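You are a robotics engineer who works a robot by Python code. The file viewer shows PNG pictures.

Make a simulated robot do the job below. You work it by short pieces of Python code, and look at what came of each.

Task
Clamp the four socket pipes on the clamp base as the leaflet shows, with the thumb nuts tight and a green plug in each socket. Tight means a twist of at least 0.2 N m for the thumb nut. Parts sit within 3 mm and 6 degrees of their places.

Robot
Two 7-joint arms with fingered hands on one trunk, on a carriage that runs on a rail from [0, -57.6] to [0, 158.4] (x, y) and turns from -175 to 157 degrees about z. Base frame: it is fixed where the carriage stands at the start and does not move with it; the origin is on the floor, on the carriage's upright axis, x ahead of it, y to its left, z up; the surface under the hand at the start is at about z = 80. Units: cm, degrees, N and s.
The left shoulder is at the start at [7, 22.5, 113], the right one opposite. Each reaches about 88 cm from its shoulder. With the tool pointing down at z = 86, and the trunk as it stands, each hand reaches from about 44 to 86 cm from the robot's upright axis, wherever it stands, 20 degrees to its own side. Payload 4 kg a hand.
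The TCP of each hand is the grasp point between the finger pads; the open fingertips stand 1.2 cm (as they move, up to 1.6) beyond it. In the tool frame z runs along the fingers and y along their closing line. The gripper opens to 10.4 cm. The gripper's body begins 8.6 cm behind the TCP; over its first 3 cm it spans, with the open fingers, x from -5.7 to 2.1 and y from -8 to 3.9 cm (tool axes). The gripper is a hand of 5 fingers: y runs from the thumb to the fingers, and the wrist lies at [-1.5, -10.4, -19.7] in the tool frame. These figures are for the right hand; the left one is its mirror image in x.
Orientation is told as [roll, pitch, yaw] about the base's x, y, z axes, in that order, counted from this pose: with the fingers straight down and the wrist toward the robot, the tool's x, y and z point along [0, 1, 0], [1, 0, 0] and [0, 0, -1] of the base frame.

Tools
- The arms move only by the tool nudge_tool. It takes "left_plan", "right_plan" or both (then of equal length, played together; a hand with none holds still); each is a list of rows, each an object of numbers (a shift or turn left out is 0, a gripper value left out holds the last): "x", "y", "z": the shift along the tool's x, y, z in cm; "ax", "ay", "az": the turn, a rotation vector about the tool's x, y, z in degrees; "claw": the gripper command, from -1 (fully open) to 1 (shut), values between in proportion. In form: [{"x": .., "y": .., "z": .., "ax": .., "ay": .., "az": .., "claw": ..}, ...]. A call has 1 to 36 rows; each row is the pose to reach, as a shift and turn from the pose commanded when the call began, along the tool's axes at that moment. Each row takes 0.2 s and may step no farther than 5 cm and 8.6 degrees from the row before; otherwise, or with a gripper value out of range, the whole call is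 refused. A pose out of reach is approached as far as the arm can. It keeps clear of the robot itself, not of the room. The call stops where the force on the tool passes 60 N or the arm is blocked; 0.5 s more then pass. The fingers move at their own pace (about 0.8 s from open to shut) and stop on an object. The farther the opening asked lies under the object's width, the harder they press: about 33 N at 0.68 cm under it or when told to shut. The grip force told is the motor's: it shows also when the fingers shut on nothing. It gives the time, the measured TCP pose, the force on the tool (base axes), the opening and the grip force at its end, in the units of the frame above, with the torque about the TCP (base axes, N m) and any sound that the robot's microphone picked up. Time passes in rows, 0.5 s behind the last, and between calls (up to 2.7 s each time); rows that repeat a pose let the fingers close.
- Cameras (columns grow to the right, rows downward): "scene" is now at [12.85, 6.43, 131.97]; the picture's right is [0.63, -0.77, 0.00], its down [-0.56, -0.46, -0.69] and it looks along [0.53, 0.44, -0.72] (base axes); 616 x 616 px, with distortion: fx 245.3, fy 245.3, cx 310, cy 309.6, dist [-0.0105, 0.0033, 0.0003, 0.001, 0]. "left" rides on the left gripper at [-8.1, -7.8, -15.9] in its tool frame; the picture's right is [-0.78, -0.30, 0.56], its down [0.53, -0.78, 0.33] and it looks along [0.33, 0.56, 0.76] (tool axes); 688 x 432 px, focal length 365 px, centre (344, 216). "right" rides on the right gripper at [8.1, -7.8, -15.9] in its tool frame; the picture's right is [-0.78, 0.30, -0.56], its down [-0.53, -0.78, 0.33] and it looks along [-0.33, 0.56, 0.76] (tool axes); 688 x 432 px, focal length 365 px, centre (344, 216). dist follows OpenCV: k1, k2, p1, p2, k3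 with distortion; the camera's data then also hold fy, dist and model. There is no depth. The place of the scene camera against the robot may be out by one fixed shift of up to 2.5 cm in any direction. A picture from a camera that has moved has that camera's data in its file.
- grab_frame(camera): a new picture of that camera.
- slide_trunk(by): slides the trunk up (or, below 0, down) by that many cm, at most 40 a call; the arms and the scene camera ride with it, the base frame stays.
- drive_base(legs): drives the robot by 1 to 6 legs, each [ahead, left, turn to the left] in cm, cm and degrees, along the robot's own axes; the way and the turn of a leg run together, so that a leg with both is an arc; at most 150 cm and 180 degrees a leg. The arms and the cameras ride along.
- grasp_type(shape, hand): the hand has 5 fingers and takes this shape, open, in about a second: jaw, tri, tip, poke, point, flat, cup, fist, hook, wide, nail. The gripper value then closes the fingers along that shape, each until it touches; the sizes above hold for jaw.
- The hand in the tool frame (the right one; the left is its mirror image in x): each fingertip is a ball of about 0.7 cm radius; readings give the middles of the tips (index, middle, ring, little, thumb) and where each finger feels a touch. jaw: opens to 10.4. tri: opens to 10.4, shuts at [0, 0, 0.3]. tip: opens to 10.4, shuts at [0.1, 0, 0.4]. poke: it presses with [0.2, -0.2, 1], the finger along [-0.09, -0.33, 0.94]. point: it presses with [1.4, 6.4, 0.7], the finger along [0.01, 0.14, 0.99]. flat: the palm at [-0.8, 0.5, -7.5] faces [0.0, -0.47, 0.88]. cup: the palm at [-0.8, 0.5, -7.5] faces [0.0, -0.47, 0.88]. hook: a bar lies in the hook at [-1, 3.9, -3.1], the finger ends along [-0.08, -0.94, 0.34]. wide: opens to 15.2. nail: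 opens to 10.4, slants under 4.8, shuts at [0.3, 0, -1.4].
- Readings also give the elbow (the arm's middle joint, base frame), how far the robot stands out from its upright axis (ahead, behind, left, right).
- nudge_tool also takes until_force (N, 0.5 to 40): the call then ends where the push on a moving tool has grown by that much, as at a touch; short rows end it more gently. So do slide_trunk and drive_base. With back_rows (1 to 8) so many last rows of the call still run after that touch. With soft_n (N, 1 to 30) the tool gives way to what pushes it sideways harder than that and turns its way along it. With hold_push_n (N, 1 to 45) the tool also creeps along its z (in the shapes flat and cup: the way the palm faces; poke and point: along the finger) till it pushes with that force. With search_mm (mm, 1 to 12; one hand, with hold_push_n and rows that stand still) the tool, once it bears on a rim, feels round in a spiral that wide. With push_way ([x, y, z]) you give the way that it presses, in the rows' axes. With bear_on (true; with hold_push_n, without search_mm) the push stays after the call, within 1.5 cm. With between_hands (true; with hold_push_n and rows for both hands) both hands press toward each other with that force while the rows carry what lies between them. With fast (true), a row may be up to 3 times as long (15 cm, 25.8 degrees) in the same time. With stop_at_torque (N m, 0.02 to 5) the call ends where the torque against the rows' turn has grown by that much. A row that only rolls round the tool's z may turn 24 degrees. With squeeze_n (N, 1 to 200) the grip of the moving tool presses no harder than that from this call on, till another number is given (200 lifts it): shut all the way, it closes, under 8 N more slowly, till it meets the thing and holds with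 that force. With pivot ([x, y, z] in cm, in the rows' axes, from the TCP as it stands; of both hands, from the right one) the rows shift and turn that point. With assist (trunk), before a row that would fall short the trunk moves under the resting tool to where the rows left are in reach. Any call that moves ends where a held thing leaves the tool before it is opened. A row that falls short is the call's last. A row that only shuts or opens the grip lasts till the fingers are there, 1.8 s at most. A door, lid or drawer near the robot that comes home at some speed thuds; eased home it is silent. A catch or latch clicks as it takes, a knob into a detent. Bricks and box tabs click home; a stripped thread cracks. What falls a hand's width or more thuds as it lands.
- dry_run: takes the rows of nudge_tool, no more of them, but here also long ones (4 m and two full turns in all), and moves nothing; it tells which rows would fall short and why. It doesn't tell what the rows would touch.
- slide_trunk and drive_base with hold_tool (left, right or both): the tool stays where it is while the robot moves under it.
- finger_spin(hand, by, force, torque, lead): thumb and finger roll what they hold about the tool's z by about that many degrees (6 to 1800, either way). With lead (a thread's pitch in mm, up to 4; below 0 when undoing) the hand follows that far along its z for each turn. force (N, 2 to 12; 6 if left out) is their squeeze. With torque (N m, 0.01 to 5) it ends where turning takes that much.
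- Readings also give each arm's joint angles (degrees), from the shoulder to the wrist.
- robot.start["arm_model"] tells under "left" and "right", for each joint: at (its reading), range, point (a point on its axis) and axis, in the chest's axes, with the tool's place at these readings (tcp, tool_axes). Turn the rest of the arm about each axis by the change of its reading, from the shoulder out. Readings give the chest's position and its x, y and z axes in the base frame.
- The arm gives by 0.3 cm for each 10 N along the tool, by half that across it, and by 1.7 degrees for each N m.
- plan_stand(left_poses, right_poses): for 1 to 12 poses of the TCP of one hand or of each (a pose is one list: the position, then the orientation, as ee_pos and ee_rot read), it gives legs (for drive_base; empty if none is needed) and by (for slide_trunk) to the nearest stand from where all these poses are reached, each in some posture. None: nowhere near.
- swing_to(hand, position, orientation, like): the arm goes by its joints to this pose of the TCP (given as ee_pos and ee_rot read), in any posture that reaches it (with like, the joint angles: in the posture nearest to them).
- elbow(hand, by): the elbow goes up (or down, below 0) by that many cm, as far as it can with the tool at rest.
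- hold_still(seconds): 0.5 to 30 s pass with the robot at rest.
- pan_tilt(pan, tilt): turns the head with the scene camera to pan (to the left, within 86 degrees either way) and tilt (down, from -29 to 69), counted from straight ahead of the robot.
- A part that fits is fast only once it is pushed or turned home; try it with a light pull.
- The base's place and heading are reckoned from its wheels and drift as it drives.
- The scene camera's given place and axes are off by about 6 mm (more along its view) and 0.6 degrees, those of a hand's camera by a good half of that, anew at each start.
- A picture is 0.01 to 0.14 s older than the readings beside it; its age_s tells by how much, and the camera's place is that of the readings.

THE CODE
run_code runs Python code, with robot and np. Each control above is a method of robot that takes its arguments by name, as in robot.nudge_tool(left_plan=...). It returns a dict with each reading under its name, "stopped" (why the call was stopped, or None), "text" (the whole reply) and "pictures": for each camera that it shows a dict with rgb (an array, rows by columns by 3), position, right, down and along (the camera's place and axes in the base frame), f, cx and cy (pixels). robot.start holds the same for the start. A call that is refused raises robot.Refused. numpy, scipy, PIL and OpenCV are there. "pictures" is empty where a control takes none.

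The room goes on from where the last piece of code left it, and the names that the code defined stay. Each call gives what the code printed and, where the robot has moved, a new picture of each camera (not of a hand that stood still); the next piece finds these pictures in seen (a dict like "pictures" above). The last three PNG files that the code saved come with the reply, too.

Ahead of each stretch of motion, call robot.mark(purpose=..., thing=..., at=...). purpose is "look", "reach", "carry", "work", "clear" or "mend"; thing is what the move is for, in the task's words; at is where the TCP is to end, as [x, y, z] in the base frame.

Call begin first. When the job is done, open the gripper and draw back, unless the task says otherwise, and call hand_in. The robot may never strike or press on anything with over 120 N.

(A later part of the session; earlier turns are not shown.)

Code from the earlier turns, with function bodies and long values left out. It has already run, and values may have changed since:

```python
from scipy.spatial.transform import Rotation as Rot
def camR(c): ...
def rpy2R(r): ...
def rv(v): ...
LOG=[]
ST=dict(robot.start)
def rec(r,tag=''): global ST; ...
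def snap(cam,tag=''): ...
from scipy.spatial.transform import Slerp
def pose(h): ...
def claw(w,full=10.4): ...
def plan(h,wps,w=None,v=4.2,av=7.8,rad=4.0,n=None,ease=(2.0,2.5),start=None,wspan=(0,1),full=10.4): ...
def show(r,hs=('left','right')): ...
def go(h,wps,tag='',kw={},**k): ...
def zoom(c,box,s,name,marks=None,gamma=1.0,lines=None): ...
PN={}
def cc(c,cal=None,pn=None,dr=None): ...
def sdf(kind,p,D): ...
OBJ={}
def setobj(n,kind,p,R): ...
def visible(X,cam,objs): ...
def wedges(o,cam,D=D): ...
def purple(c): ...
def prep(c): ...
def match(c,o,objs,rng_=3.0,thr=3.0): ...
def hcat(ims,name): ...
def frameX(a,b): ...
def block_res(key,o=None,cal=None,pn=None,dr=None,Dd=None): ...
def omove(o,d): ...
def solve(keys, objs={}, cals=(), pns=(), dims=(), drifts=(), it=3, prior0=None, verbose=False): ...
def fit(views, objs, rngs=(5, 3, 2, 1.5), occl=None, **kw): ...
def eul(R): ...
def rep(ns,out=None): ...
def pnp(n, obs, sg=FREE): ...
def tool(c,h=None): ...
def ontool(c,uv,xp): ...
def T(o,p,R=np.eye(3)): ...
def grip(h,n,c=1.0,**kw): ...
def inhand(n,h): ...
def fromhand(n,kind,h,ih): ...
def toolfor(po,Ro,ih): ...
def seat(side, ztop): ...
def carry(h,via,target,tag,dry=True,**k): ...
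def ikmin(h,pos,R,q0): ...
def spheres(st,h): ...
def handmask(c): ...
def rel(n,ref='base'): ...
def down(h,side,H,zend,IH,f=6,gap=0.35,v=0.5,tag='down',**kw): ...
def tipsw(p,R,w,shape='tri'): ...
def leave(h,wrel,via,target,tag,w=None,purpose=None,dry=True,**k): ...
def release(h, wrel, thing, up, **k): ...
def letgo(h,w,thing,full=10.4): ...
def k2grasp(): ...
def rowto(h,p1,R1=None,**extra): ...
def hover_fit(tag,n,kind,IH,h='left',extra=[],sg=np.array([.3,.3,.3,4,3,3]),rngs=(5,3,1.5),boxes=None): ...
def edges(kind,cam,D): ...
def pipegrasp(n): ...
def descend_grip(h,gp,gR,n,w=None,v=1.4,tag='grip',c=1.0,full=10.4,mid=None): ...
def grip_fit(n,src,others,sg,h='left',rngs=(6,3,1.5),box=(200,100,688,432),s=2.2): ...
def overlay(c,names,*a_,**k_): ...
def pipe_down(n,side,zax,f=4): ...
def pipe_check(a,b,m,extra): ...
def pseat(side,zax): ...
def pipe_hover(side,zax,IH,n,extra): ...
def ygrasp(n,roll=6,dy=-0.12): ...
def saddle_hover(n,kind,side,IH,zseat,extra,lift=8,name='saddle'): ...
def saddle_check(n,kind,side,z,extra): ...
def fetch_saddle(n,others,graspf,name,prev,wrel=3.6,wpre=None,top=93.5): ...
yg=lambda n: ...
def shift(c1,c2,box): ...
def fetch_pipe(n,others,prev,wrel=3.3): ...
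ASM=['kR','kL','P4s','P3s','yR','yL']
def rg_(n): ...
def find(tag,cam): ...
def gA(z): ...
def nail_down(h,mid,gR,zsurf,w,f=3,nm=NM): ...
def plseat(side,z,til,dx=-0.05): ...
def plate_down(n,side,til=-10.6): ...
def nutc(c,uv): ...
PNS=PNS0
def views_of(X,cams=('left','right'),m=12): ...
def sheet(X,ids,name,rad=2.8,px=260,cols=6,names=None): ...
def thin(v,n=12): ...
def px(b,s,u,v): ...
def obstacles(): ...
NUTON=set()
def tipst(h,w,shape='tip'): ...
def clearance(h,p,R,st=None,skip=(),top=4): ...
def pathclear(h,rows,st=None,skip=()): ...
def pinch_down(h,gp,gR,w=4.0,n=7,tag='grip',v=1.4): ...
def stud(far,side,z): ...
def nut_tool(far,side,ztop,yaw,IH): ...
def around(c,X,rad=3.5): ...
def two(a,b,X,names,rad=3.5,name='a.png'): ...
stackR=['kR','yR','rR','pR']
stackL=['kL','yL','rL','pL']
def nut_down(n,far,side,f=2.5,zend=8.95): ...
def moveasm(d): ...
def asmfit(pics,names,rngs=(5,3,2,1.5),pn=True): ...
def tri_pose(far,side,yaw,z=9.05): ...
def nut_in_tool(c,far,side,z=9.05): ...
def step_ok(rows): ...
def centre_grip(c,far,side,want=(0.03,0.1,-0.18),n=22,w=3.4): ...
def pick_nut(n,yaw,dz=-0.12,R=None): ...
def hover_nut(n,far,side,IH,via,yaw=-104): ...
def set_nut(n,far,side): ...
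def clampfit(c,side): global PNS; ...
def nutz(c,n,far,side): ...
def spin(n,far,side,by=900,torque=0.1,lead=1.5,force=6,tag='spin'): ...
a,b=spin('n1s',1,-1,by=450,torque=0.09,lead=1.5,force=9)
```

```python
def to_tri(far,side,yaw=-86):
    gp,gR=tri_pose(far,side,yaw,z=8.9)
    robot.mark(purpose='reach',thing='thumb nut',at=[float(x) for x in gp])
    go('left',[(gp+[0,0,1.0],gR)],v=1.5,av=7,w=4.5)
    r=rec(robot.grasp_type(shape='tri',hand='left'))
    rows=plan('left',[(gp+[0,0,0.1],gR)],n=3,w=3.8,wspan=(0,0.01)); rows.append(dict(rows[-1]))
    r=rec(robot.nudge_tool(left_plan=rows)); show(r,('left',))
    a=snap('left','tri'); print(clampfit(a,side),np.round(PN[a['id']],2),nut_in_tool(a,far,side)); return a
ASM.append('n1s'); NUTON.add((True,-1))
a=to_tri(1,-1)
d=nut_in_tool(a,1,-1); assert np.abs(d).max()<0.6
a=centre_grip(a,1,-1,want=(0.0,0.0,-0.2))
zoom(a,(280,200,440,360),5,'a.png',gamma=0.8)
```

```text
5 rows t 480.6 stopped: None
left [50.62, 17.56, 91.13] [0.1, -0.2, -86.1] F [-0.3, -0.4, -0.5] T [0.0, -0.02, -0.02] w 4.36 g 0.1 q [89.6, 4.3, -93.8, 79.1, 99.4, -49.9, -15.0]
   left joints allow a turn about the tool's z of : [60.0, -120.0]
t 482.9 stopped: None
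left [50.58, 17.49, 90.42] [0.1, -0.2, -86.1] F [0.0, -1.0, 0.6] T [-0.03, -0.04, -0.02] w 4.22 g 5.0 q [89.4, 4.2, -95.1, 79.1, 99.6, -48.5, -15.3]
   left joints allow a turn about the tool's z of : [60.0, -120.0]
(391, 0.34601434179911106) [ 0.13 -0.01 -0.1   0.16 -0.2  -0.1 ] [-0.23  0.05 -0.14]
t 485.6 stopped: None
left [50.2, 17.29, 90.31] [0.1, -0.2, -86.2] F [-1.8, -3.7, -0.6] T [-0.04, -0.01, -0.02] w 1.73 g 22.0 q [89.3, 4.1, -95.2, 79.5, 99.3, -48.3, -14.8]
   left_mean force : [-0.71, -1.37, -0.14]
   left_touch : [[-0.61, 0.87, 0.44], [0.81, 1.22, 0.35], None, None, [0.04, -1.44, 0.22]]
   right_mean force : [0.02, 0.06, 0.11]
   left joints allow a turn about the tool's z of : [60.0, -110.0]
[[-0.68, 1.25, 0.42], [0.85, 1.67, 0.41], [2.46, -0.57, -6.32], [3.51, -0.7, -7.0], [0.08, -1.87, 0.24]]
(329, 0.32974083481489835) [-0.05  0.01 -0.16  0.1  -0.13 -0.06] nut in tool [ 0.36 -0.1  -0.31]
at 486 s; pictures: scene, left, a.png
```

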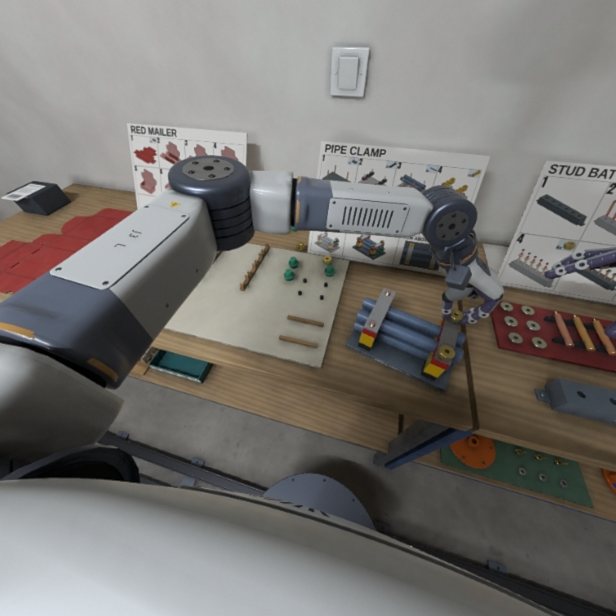

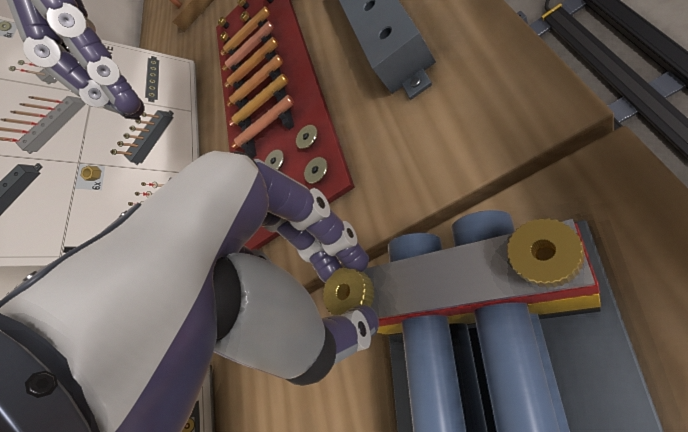

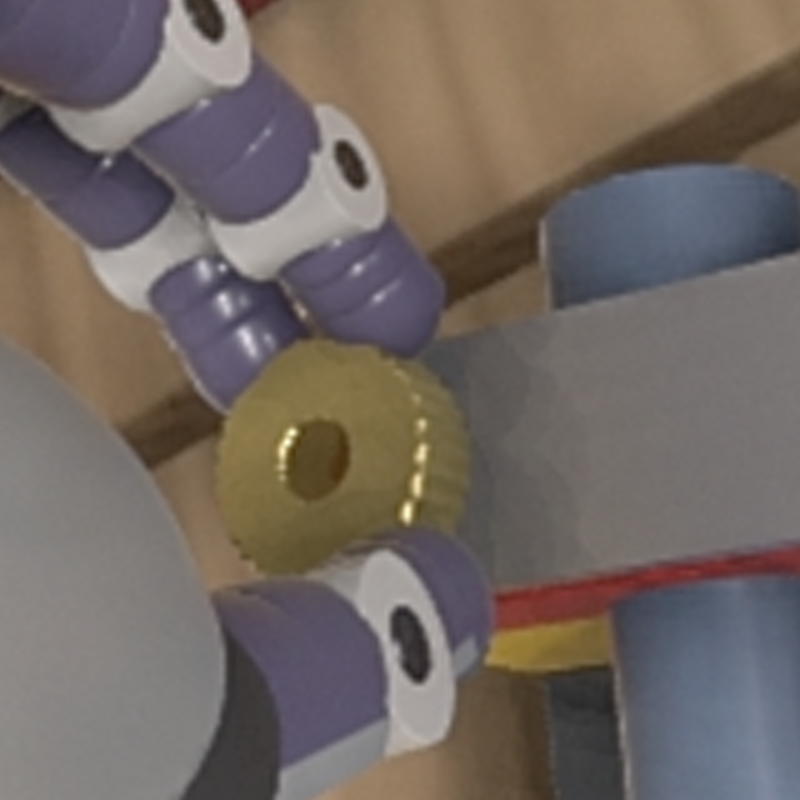

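```python
rel_=np.array([tool(c)[1].T@(np.array(c['position'])-tool(c)[0]) for c in LOG if c['cam']=='left']); print(rel_.mean(0),rel_.std(0))
def tighten(far,side,tq=0.3,n=18,step=2.0,dx=0.1,dz=0.05):
    robot.mark(purpose='work',thing='thumb nut',at=[float(x) for x in pose('left')[0]])
    rows=[{'az':step*k,'z':dz*min(1,k/3),'x':dx*min(1,k/4)} for k in range(1,n+1)]
    r=rec(robot.nudge_tool(left_plan=rows,stop_at_torque=tq)); show(r,('left',)); print(ST['left_fingertips'])
    a=snap('left','turned'); print(clampfit(a,side),np.round(PN[a['id']],2),'nut in tool',nut_in_tool(a,far,side)); return a
a1=tighten(1,-1)
hcat([zoom(c,(300,235,410,345),7,None,gamma=0.8) for c in(a,a1)],'a.png')
```

```text
[ -8.13  -7.84 -16.01] [0.09 0.09 0.08]
t 489.7 stopped: None
left [50.22, 17.54, 90.36] [-0.1, -0.1, -121.6] F [-6.0, 2.1, -0.3] T [-0.01, 0.03, 0.17] w 1.72 g 22.3 q [84.3, -4.7, -86.1, 58.0, 115.8, -72.7, -64.0]
   left_touch : [[-0.54, 0.87, 0.34], [0.86, 1.07, 0.37], None, None, [-0.16, -1.47, 0.18]]
   left joints allow a turn about the tool's z of : [30.0, -150.0]
[[-0.95, 1.12, 0.28], [0.84, 1.52, 0.41], [2.54, -0.4, -6.51], [3.79, -0.53, -7.06], [-0.14, -1.81, 0.2]]
(328, 0.2890181381516377) [ 0.05 -0.01  0.01  0.18 -0.06 -0.05] nut in tool [ 0.28 -0.02 -0.13]
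at 490 s; pictures: scene, left, a.png
```

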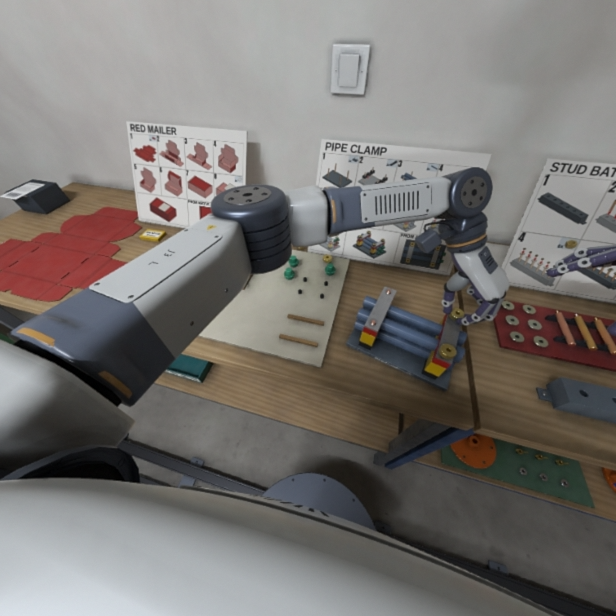

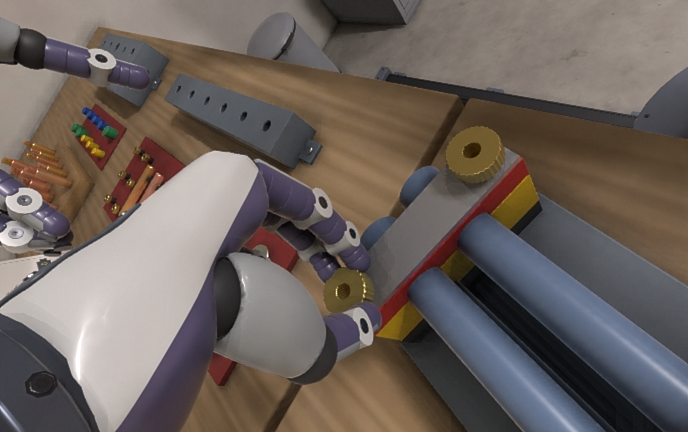

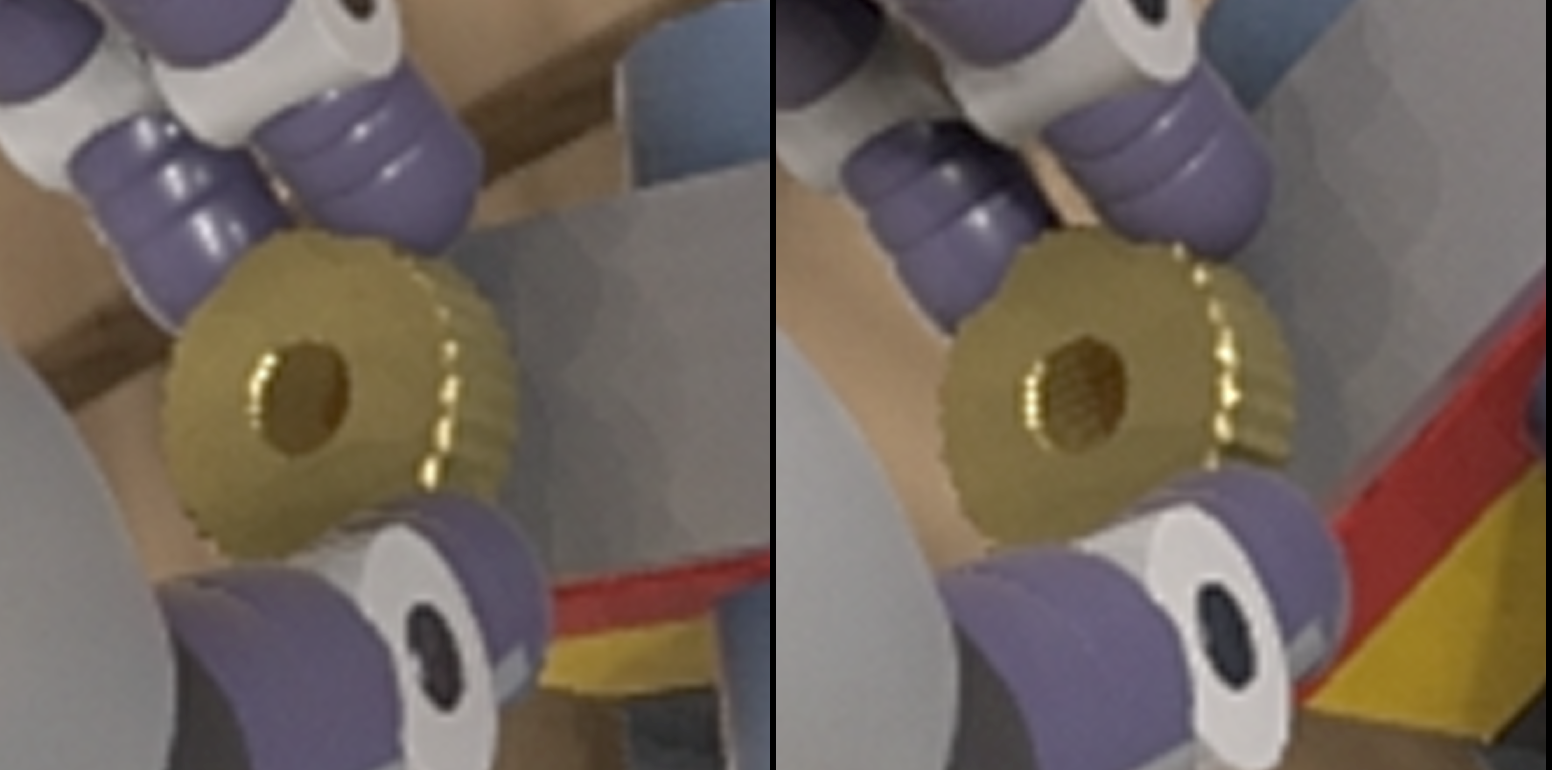

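```python
relR=Rot.from_matrix([tool(c)[1].T@camR(c).T for c in LOG if c['cam']=='left']).mean().as_matrix(); CAMT={'left':(rel_.mean(0),relR)}
rr=[c for c in LOG if c['cam']=='right']
CAMT['right']=(np.mean([tool(c)[1].T@(np.array(c['position'])-tool(c)[0]) for c in rr],0),Rot.from_matrix([tool(c)[1].T@camR(c).T for c in rr]).mean().as_matrix())
def camtool(c):
    # tool pose as the (corrected) camera implies it
    k1=cc(c); k0=cc(c,pn=np.zeros(6)); t,Rc=CAMT[c['cam']]; R=camR(c).T@Rc.T; p=np.array(c['position'])-R@t
    M=camR(k1).T@camR(k0); return k1['position']+M@(p-k0['position']),M@R
def nut_in_tool(c,far,side,z=9.05):
    p,R=camtool(c); return R.T@(stud(far,side,z)-p)
print(CAMT['right'][0],[nut_in_tool(c,1,-1) for c in(a,a1)])
a2=tighten(1,-1,tq=0.14,n=13,dx=0,dz=0.0)
hcat([zoom(c,(300,235,410,345),7,None,gamma=0.8) for c in(a1,a2)],'a.png')
```

```text
[  8.11  -7.87 -15.76] [array([ 0.3 , -0.06, -0.13]), array([ 0.28, -0.08, -0.16])]
t 493.4 stopped: None
left [50.14, 17.84, 90.44] [-0.1, -0.4, -147.6] F [-6.8, 7.0, 0.2] T [0.0, 0.0, 0.23] w 1.77 g 21.9 q [84.2, -17.3, -83.3, 34.8, 117.2, -94.0, -94.6]
   left_touch : [[-0.58, 0.75, 0.27], [0.8, 1.19, 0.39], None, None, [0.04, -1.24, 0.23]]
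   left joints allow a turn about the tool's z of : [0.0, -180.0]
[[-0.95, 1.12, 0.28], [0.84, 1.52, 0.41], [2.54, -0.4, -6.51], [3.79, -0.53, -7.06], [-0.09, -1.82, 0.11]]
(357, 0.3066210820764135) [ 0.1  -0.07 -0.04  0.23 -0.07 -0.06] nut in tool [ 0.38 -0.04 -0.17]
at 493 s; pictures: scene, left, a.png
```

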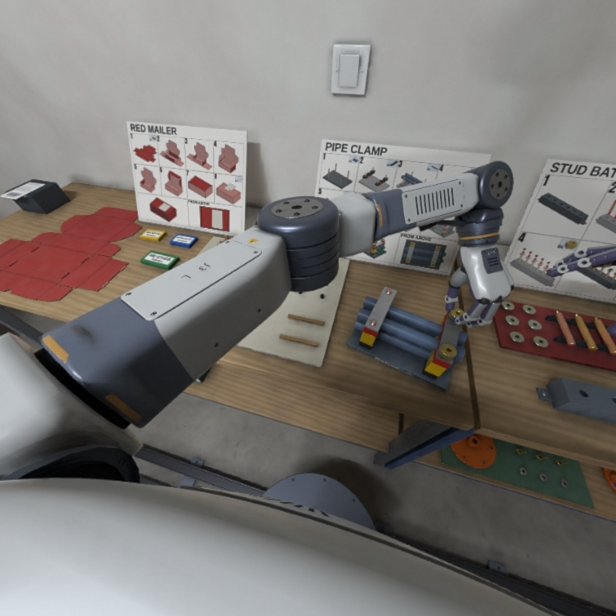

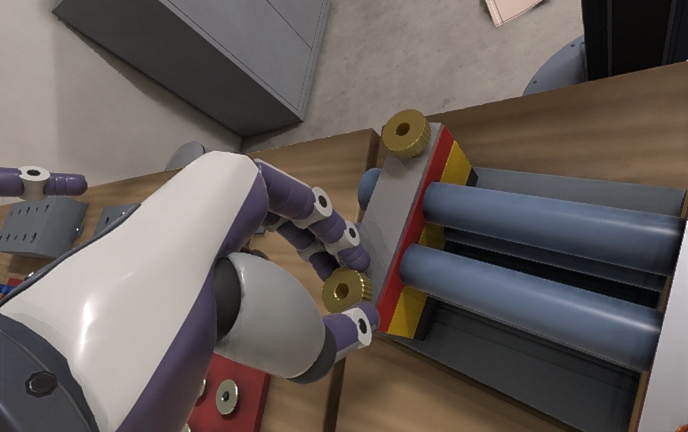

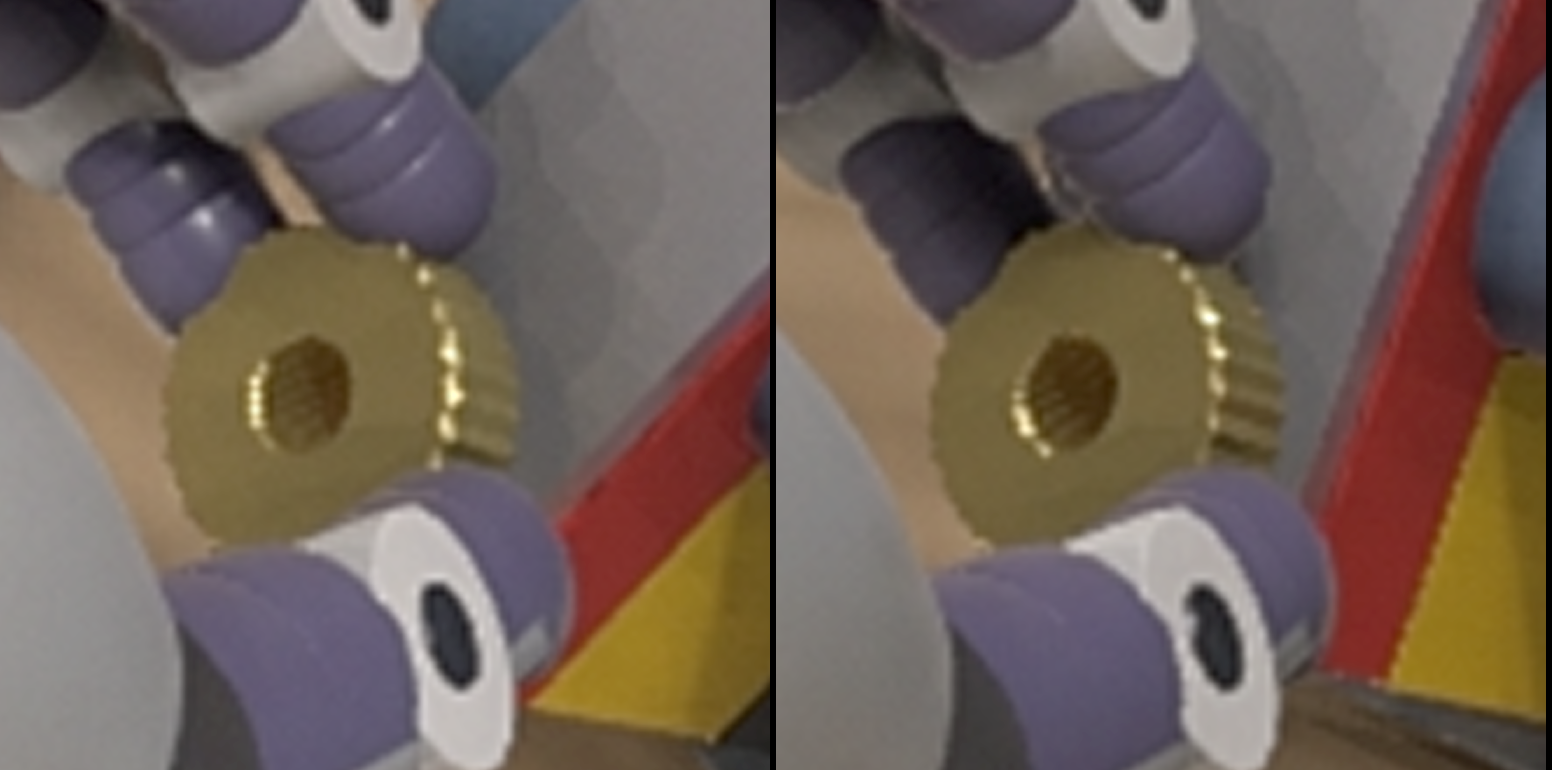

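```python
r=rec(robot.nudge_tool(left_plan=[{'claw':claw(4.0)}])); show(r,('left',))
def regrip(far,side,yaw=-86,off=-0.15,n=28):
    gp,gR=tri_pose(far,side,yaw,z=8.9); gp=gp-gR@[off,-0.05,0]
    robot.mark(purpose='work',thing='thumb nut',at=[float(x) for x in gp])
    p,R=pose('left'); y0=ST['left_ee_rot'][2]; m=int(np.ceil(abs(yaw-y0)/7.8)); rows=[]
    for k in range(1,m+1):
        f=k/m; rows.append(rowto('left',p+(gp-p)*f+[0,0,0.5*np.sin(np.pi*f)**0.5 if k<m else 0],rpy2R([0,0,y0+(yaw-y0)*f])))
    r=rec(robot.nudge_tool(left_plan=rows)); show(r,('left',))
    a=snap('left','tri'); print(clampfit(a,side),np.round(PN[a['id']],2),nut_in_tool(a,far,side))
    assert np.abs(nut_in_tool(a,far,side)).max()<0.6
    return centre_grip(a,far,side,want=(off,-0.03,-0.2),n=n)
a=regrip(1,-1)
zoom(a,(280,200,440,360),5,'a.png',gamma=0.8)
```

```text
t 495.4 stopped: None
left [50.32, 17.72, 90.27] [-0.1, -0.4, -147.6] F [0.4, -0.4, -0.8] T [0.03, 0.0, 0.01] w 3.97 g 0.0 q [84.2, -17.2, -83.3, 34.8, 117.2, -93.9, -94.7]
   left_mean force : [-1.29, 1.03, 0.63]
   right_mean force : [0.07, 0.1, -0.22]
   left joints allow a turn about the tool's z of : [0.0, -180.0]
t 497.5 stopped: None
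left [50.67, 17.25, 90.45] [0.3, -0.1, -86.4] F [-0.2, 0.6, 0.5] T [-0.01, 0.05, 0.0] w 3.97 g 0.1 q [88.0, 3.6, -92.6, 78.1, 97.7, -50.7, -15.7]
   left joints allow a turn about the tool's z of : [60.0, -120.0]
(377, 0.34478163853262533) [-0.01  0.04 -0.14  0.14 -0.1  -0.1 ] [-0.19 -0.19 -0.1 ]
t 500.6 stopped: None
left [50.81, 17.34, 90.25] [0.3, -0.2, -86.4] F [3.9, -0.9, 0.6] T [-0.02, 0.04, 0.03] w 1.58 g 28.1 q [87.9, 3.9, -92.6, 78.2, 97.6, -50.7, -15.8]
   left_mean force : [1.5, -0.94, 0.12]
   left_touch : [[-0.72, 1.14, 0.36], [0.62, 0.83, 0.31], None, None, [-0.23, -1.42, 0.24]]
   right_mean force : [-0.02, -0.02, 0.01]
   left joints allow a turn about the tool's z of : [60.0, -120.0]
[[-0.8, 1.48, 0.41], [0.82, 1.09, 0.28], [2.52, -0.56, -6.53], [3.65, -0.52, -7.01], [-0.11, -1.9, 0.22]]
(325, 0.3394032395042801) [ 0.02  0.03 -0.19  0.17 -0.08 -0.  ] nut in tool [-0.37 -0.09 -0.23]
at 501 s; pictures: scene, left, a.png
```

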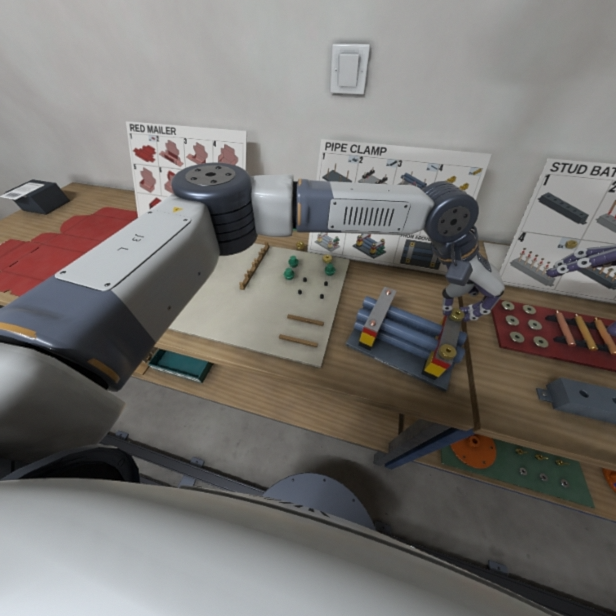

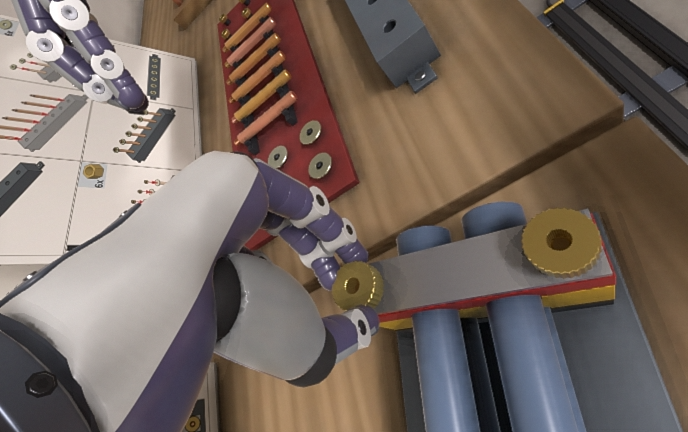

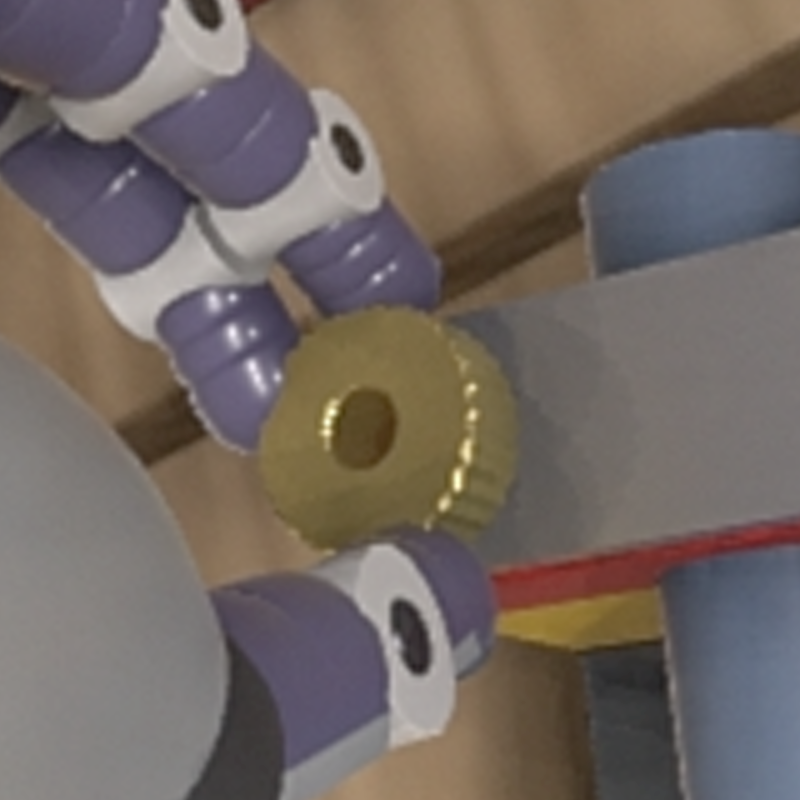

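```python
def tighten(far,side,tq=0.3,n=18,step=2.0,dx=0.1,dz=0.05,m=8):
    robot.mark(purpose='work',thing='thumb nut',at=[float(x) for x in pose('left')[0]])
    rows=[]
    for k in range(1,n+1):
        an=np.radians(step*k); x=dx*min(1,k/m); rows.append({'az':step*k,'z':dz*min(1,k/3),'x':x*np.cos(an),'y':x*np.sin(an)})
    r=rec(robot.nudge_tool(left_plan=rows,stop_at_torque=tq)); show(r,('left',)); print(ST['left_fingertips'])
    a=snap('left','turned'); print(clampfit(a,side),np.round(PN[a['id']],2),'nut in tool',nut_in_tool(a,far,side))
    p,R=camtool(a); F=np.array(r['left_wrist_force']); print('twist about the stud',round(r['left_ft_torque'][2]-np.cross((stud(far,side,9)-p)/100,F)[2],3),'force in tool',R.T@F); return a
a1=tighten(1,-1,tq=0.3,n=24,dx=-0.3,dz=0.0)
hcat([zoom(c,(300,235,410,345),7,None,gamma=0.8) for c in(a,a1)],'a.png')
```

```text
t 507.2 stopped: None
left [49.69, 16.62, 90.67] [0.6, -0.2, -134.4] F [-7.8, -18.4, 3.1] T [-0.12, 0.01, 0.05] w 0.0 g 28.0 q [83.4, -10.6, -82.5, 48.6, 115.7, -82.8, -77.9]
   left_touch : [[-0.78, -0.1, 0.4], None, None, None, [0.8, -0.05, 0.38]]
   left joints allow a turn about the tool's z of : [10.0, -170.0]
[[-1.0, 0.14, 0.45], [0.74, 0.36, 0.47], [2.48, -0.43, -6.63], [3.67, -0.49, -7.11], [1.04, 0.36, -0.34]]
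(368, 0.28383365115531634) [ 0.03 -0.05  0.02  0.26 -0.04 -0.11] nut in tool [-0.14 -1.16  0.13]
twist about the stud 0.11 force in tool [ 7.36 18.59 -3.05]
at 507 s; pictures: scene, left, a.png
```

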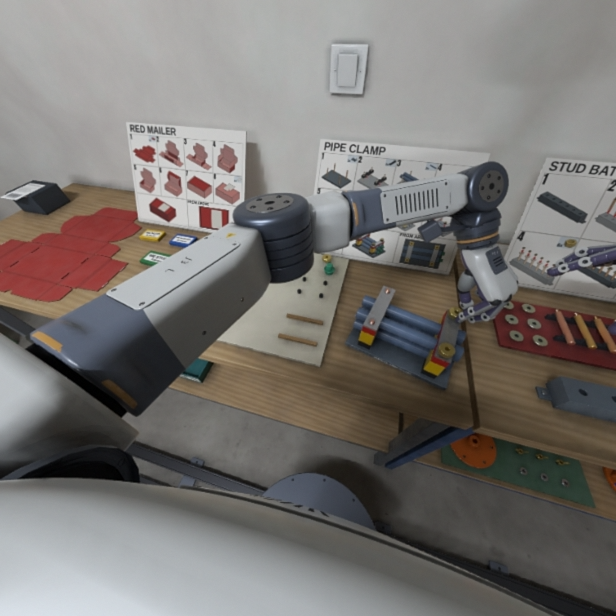

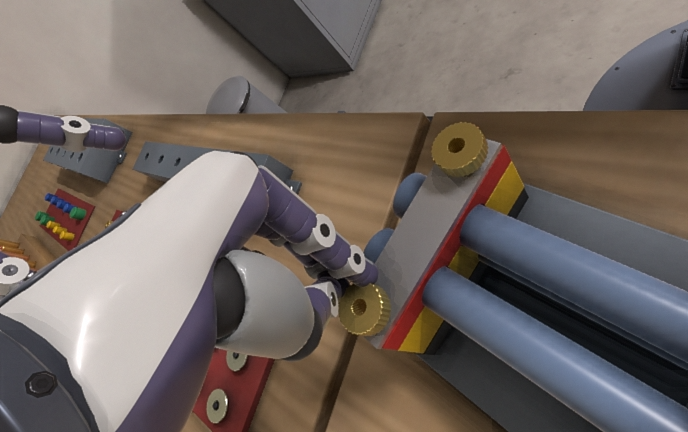

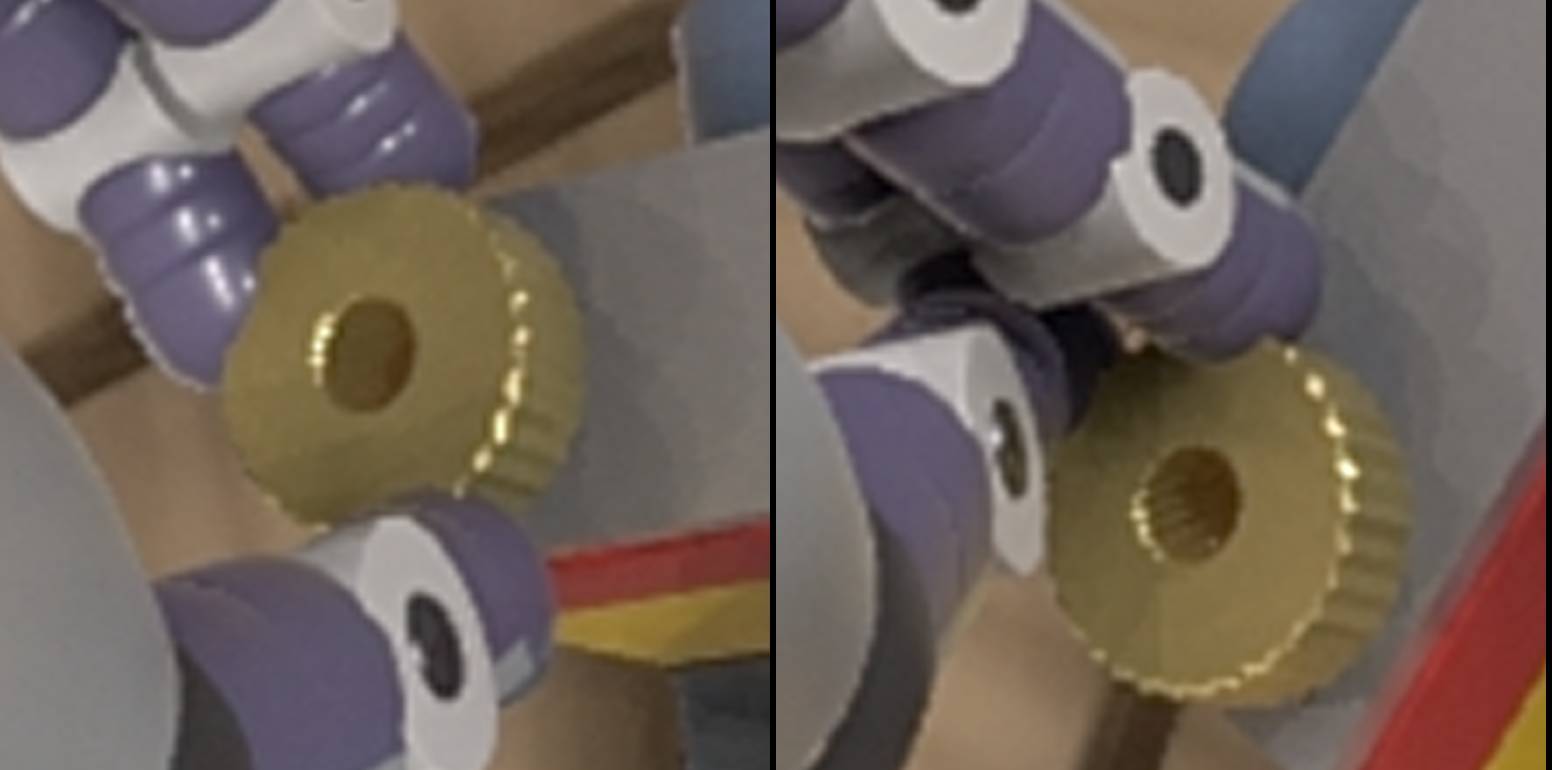

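```python
robot.mark(purpose='mend',thing='thumb nut',at=[50.5,17.4,90.3])
r=rec(robot.nudge_tool(left_plan=[{'z':-0.4,'claw':claw(4.2)},{'z':-0.7,'claw':claw(4.2)}])); show(r,('left',)); print(ST['left_fingertips'])
a=snap('left','open'); b=snap('right','open'); asmfit([a,b],['base']+stackR+stackL+['n2s','n1s']); print(nut_in_tool(a,1,-1))
hcat([overlay(a,['n1s','n2s','base','rR','pR'],(280,110,600,410),2.6,save=False),overlay(b,['pR','pL','n2s','base'],(0,40,300,340),2.6,save=False)],'a.png')
```

```text
t 508.3 stopped: None
left [50.61, 17.61, 90.93] [0.1, 0.2, -134.4] F [0.5, -0.6, -0.4] T [0.0, -0.01, 0.02] w 4.46 g 0.0 q [83.9, -10.2, -82.2, 47.9, 115.5, -84.3, -78.2]
   left joints allow a turn about the tool's z of : [10.0, -160.0]
[[-0.89, 2.74, 0.36], [0.93, 2.83, 0.41], [2.58, -0.58, -5.72], [3.6, -0.62, -6.37], [-0.06, -3.3, 0.21]]
base [47.44 25.35 81.41] [  0.     0.   -14.11] n 936 med 0.34 [array([ 0.02, -0.04, -0.09,  0.09, -0.03,  0.03]), array([-0.02,  0.04, -0.02, -0.  ,  0.06,  0.04])]
[0.07 0.16 0.43]
at 508 s; pictures: scene, left, a.png
```

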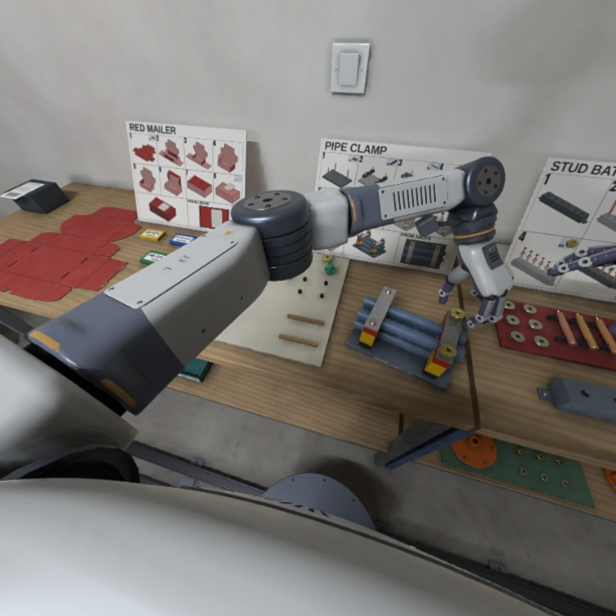

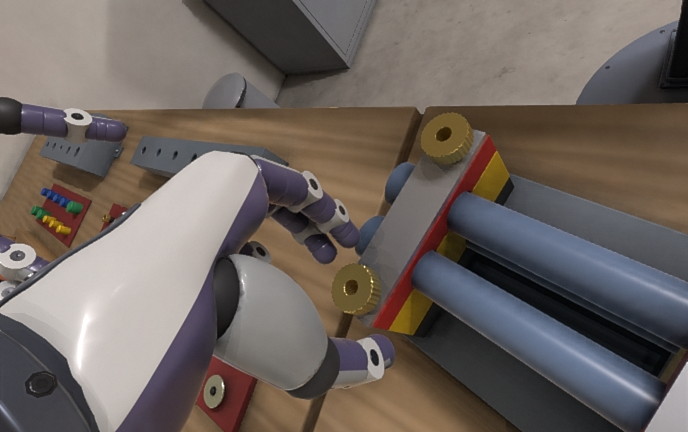

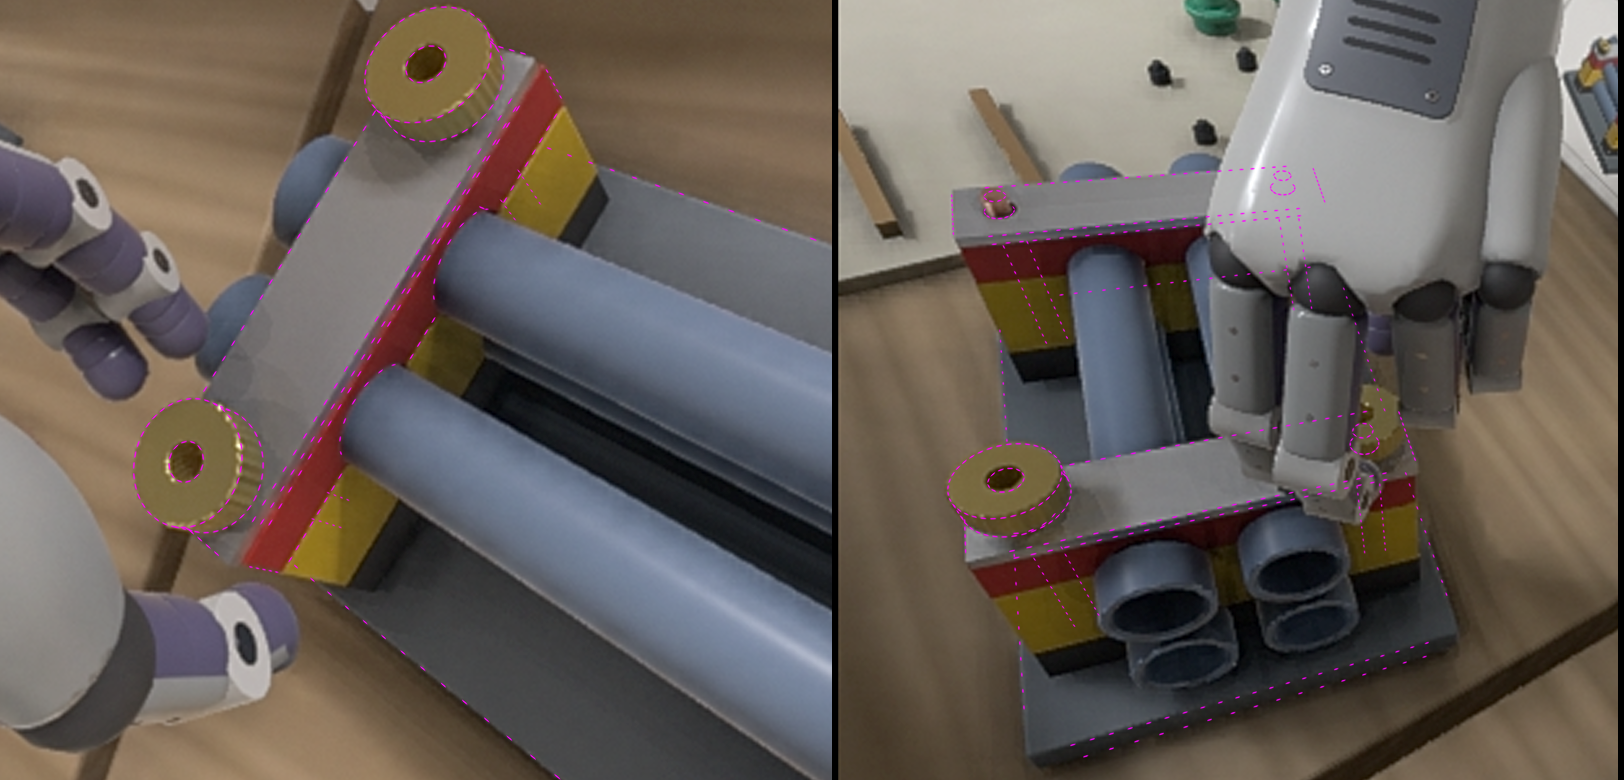

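```python
PIV=np.array([0.15,-0.1,0.3]); DEPTH=0.52
def lean_pose(far,side,yaw,up=0):
    R=rpy2R([0,0,yaw])@rv([-5,0,0]); return stud(far,side,9.05-DEPTH+up)-R@PIV,R
def lean_centre(c,far,side,n=24):
    d=nut_in_tool(c,far,side,9.05-DEPTH)-PIV; assert np.abs(d).max()<0.6; row=dict(zip('xyz',[float(v) for v in d]))
    r=rec(robot.nudge_tool(left_plan=[{**row,'claw':claw(3.4)},dict(row),{**row,'claw':1},dict(row),dict(row),dict(row),dict(row)],squeeze_n=n)); show(r,('left',)); print(ST['left_fingertips'])
    a=snap('left','tri grip'); print(clampfit(a,side),'nut in tool',nut_in_tool(a,far,side,9.05-DEPTH)); return a
def regrip(far,side,yaw=-86):
    gp,gR=lean_pose(far,side,yaw,0.05); p,R=pose('left'); m=int(np.ceil(np.degrees(Rot.from_matrix(R.T@gR).magnitude())/7.5)); sl=Slerp([0,1],Rot.from_matrix([R,gR])); rows=[]
    for k in range(1,m+1):
        f=k/m; rows.append(rowto('left',p+(gp-p)*f+[0,0,0.5*np.sin(np.pi*f)**0.5 if k<m else 0],sl(f).as_matrix(),claw=claw(4.0)))
    r=rec(robot.nudge_tool(left_plan=rows)); show(r,('left',))
    a=snap('left','tri'); print(clampfit(a,side),nut_in_tool(a,far,side,9.05-DEPTH)); return lean_centre(a,far,side)
a=regrip(1,-1)
zoom(a,(280,200,440,360),5,'a.png',gamma=0.8)
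```

```text
t 510.2 stopped: None
left [50.13, 17.17, 90.33] [-0.1, -5.0, -86.0] F [0.1, 0.2, -0.3] T [-0.01, 0.03, -0.01] w 4.03 g 0.1 q [86.8, 6.7, -93.2, 82.2, 97.2, -45.0, -14.8]
   left joints allow a turn about the tool's z of : [70.0, -130.0]
(421, 0.2969395603238944) [ 0.38 -0.21  0.31]
t 512.3 stopped: None
left [50.19, 17.37, 90.27] [-0.1, -4.9, -86.1] F [-3.5, -0.4, -0.8] T [-0.01, -0.01, -0.04] w 1.85 g 23.8 q [86.7, 6.8, -93.1, 82.0, 97.4, -45.2, -15.4]
   left_mean force : [-0.45, -0.6, -0.15]
   left_touch : [[-0.66, 0.77, 0.3], [0.74, 1.07, 0.4], None, None, [0.03, -1.34, 0.21]]
   right_mean force : [-0.06, 0.17, -0.09]
   left joints allow a turn about the tool's z of : [70.0, -130.0]
[[-0.92, 1.09, 0.39], [0.87, 1.5, 0.4], [2.45, -0.66, -5.9], [3.53, -0.8, -6.53], [-0.02, -1.92, 0.22]]
(374, 0.37834310380458247) nut in tool [ 0.33 -0.09  0.3 ]
at 512 s; pictures: scene, left, a.png
```

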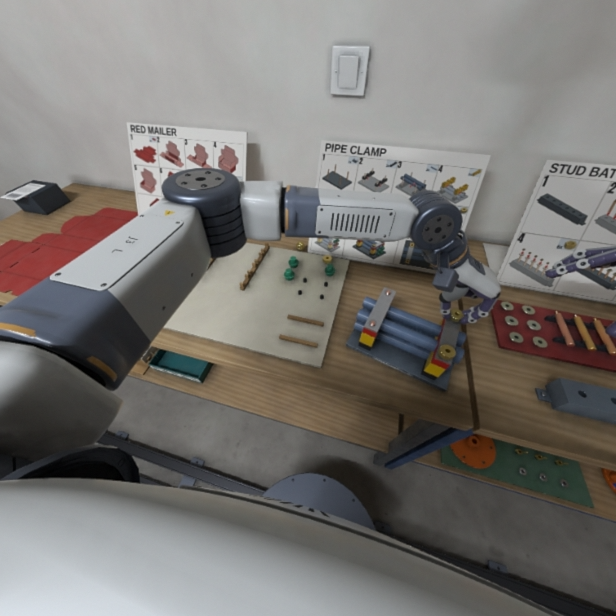

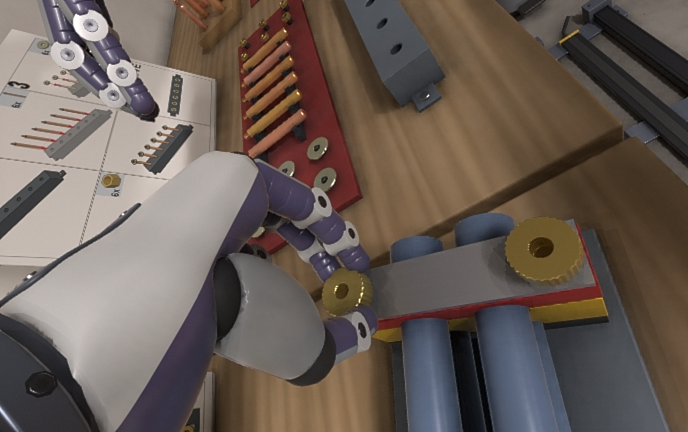

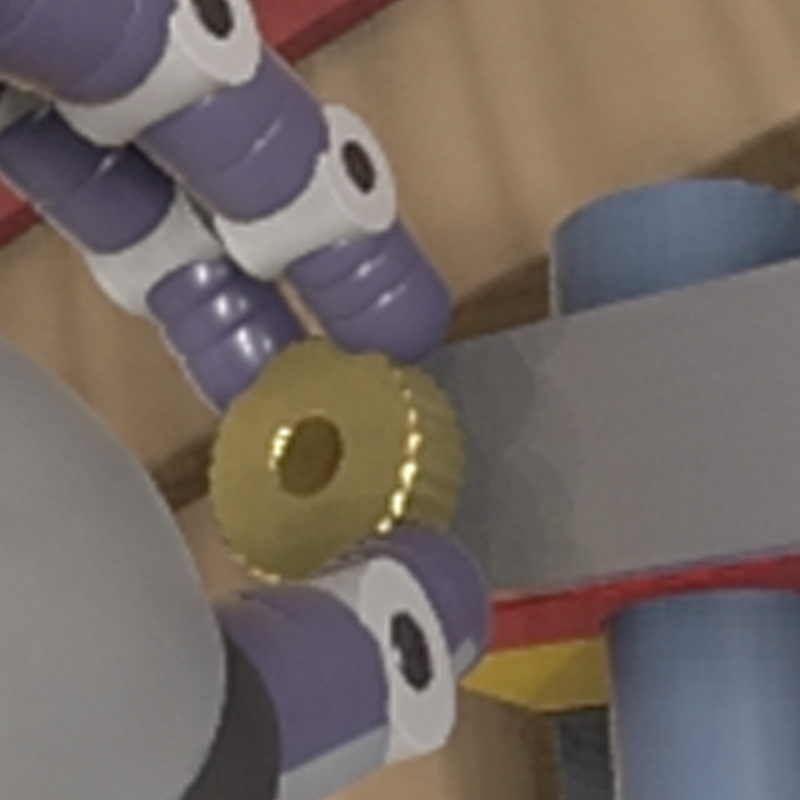

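```python
def tighten(far,side,tq=0.3,n=14,step=2.0,dx=0.0,dz=0.05,piv=(0.25,-0.1,0.3)):
    robot.mark(purpose='work',thing='thumb nut',at=[float(x) for x in pose('left')[0]])
    p,R=pose('left'); ax=R.T@[0,0,-1.]; rows=[]; piv=np.array(piv)
    for k in range(1,n+1):
        Rk=rv(ax*step*k); d=piv-Rk@piv+Rk@[dx*min(1,k/8),0,0]+ax*dz*min(1,k/3)
        rows.append(dict(zip(['x','y','z','ax','ay','az'],[float(v) for v in np.r_[d,ax*step*k]])))
    r=rec(robot.nudge_tool(left_plan=rows,stop_at_torque=tq)); show(r,('left',)); print(ST['left_fingertips'])
    a=snap('left','turned'); print(clampfit(a,side),'nut in tool',nut_in_tool(a,far,side,9.05-DEPTH))
    p,R=camtool(a); F=np.array(r['left_wrist_force']); print('twist about the stud',round(r['left_ft_torque'][2]-np.cross((stud(far,side,9)-p)/100,F)[2],3),'force in tool',R.T@F); return a
a1=tighten(1,-1,tq=0.3,n=15,dx=-0.05)
hcat([zoom(c,(300,235,410,345),7,None,gamma=0.8) for c in(a,a1)],'a.png')
```

```text
t 517.0 stopped: None
left [49.67, 17.73, 90.27] [-0.1, -5.1, -115.7] F [-10.3, 3.6, 0.3] T [0.04, 0.03, 0.21] w 1.51 g 24.0 q [80.4, -0.5, -82.6, 63.9, 113.1, -68.0, -58.5]
   left_touch : [[-0.4, 0.2, 0.17], [0.64, 1.22, 0.37], None, None, [0.23, -1.36, 0.17]]
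   left joints allow a turn about the tool's z of : [40.0, -160.0]
[[-0.84, 0.64, 0.23], [0.57, 1.7, 0.41], [2.46, -0.34, -6.63], [3.69, -0.64, -7.06], [0.02, -1.69, 0.21]]
(327, 0.3362200300668843) nut in tool [ 0.79 -0.11  0.27]
twist about the stud 0.21 force in tool [-10.84   1.25  -0.15]
at 517 s; pictures: scene, left, a.png
```

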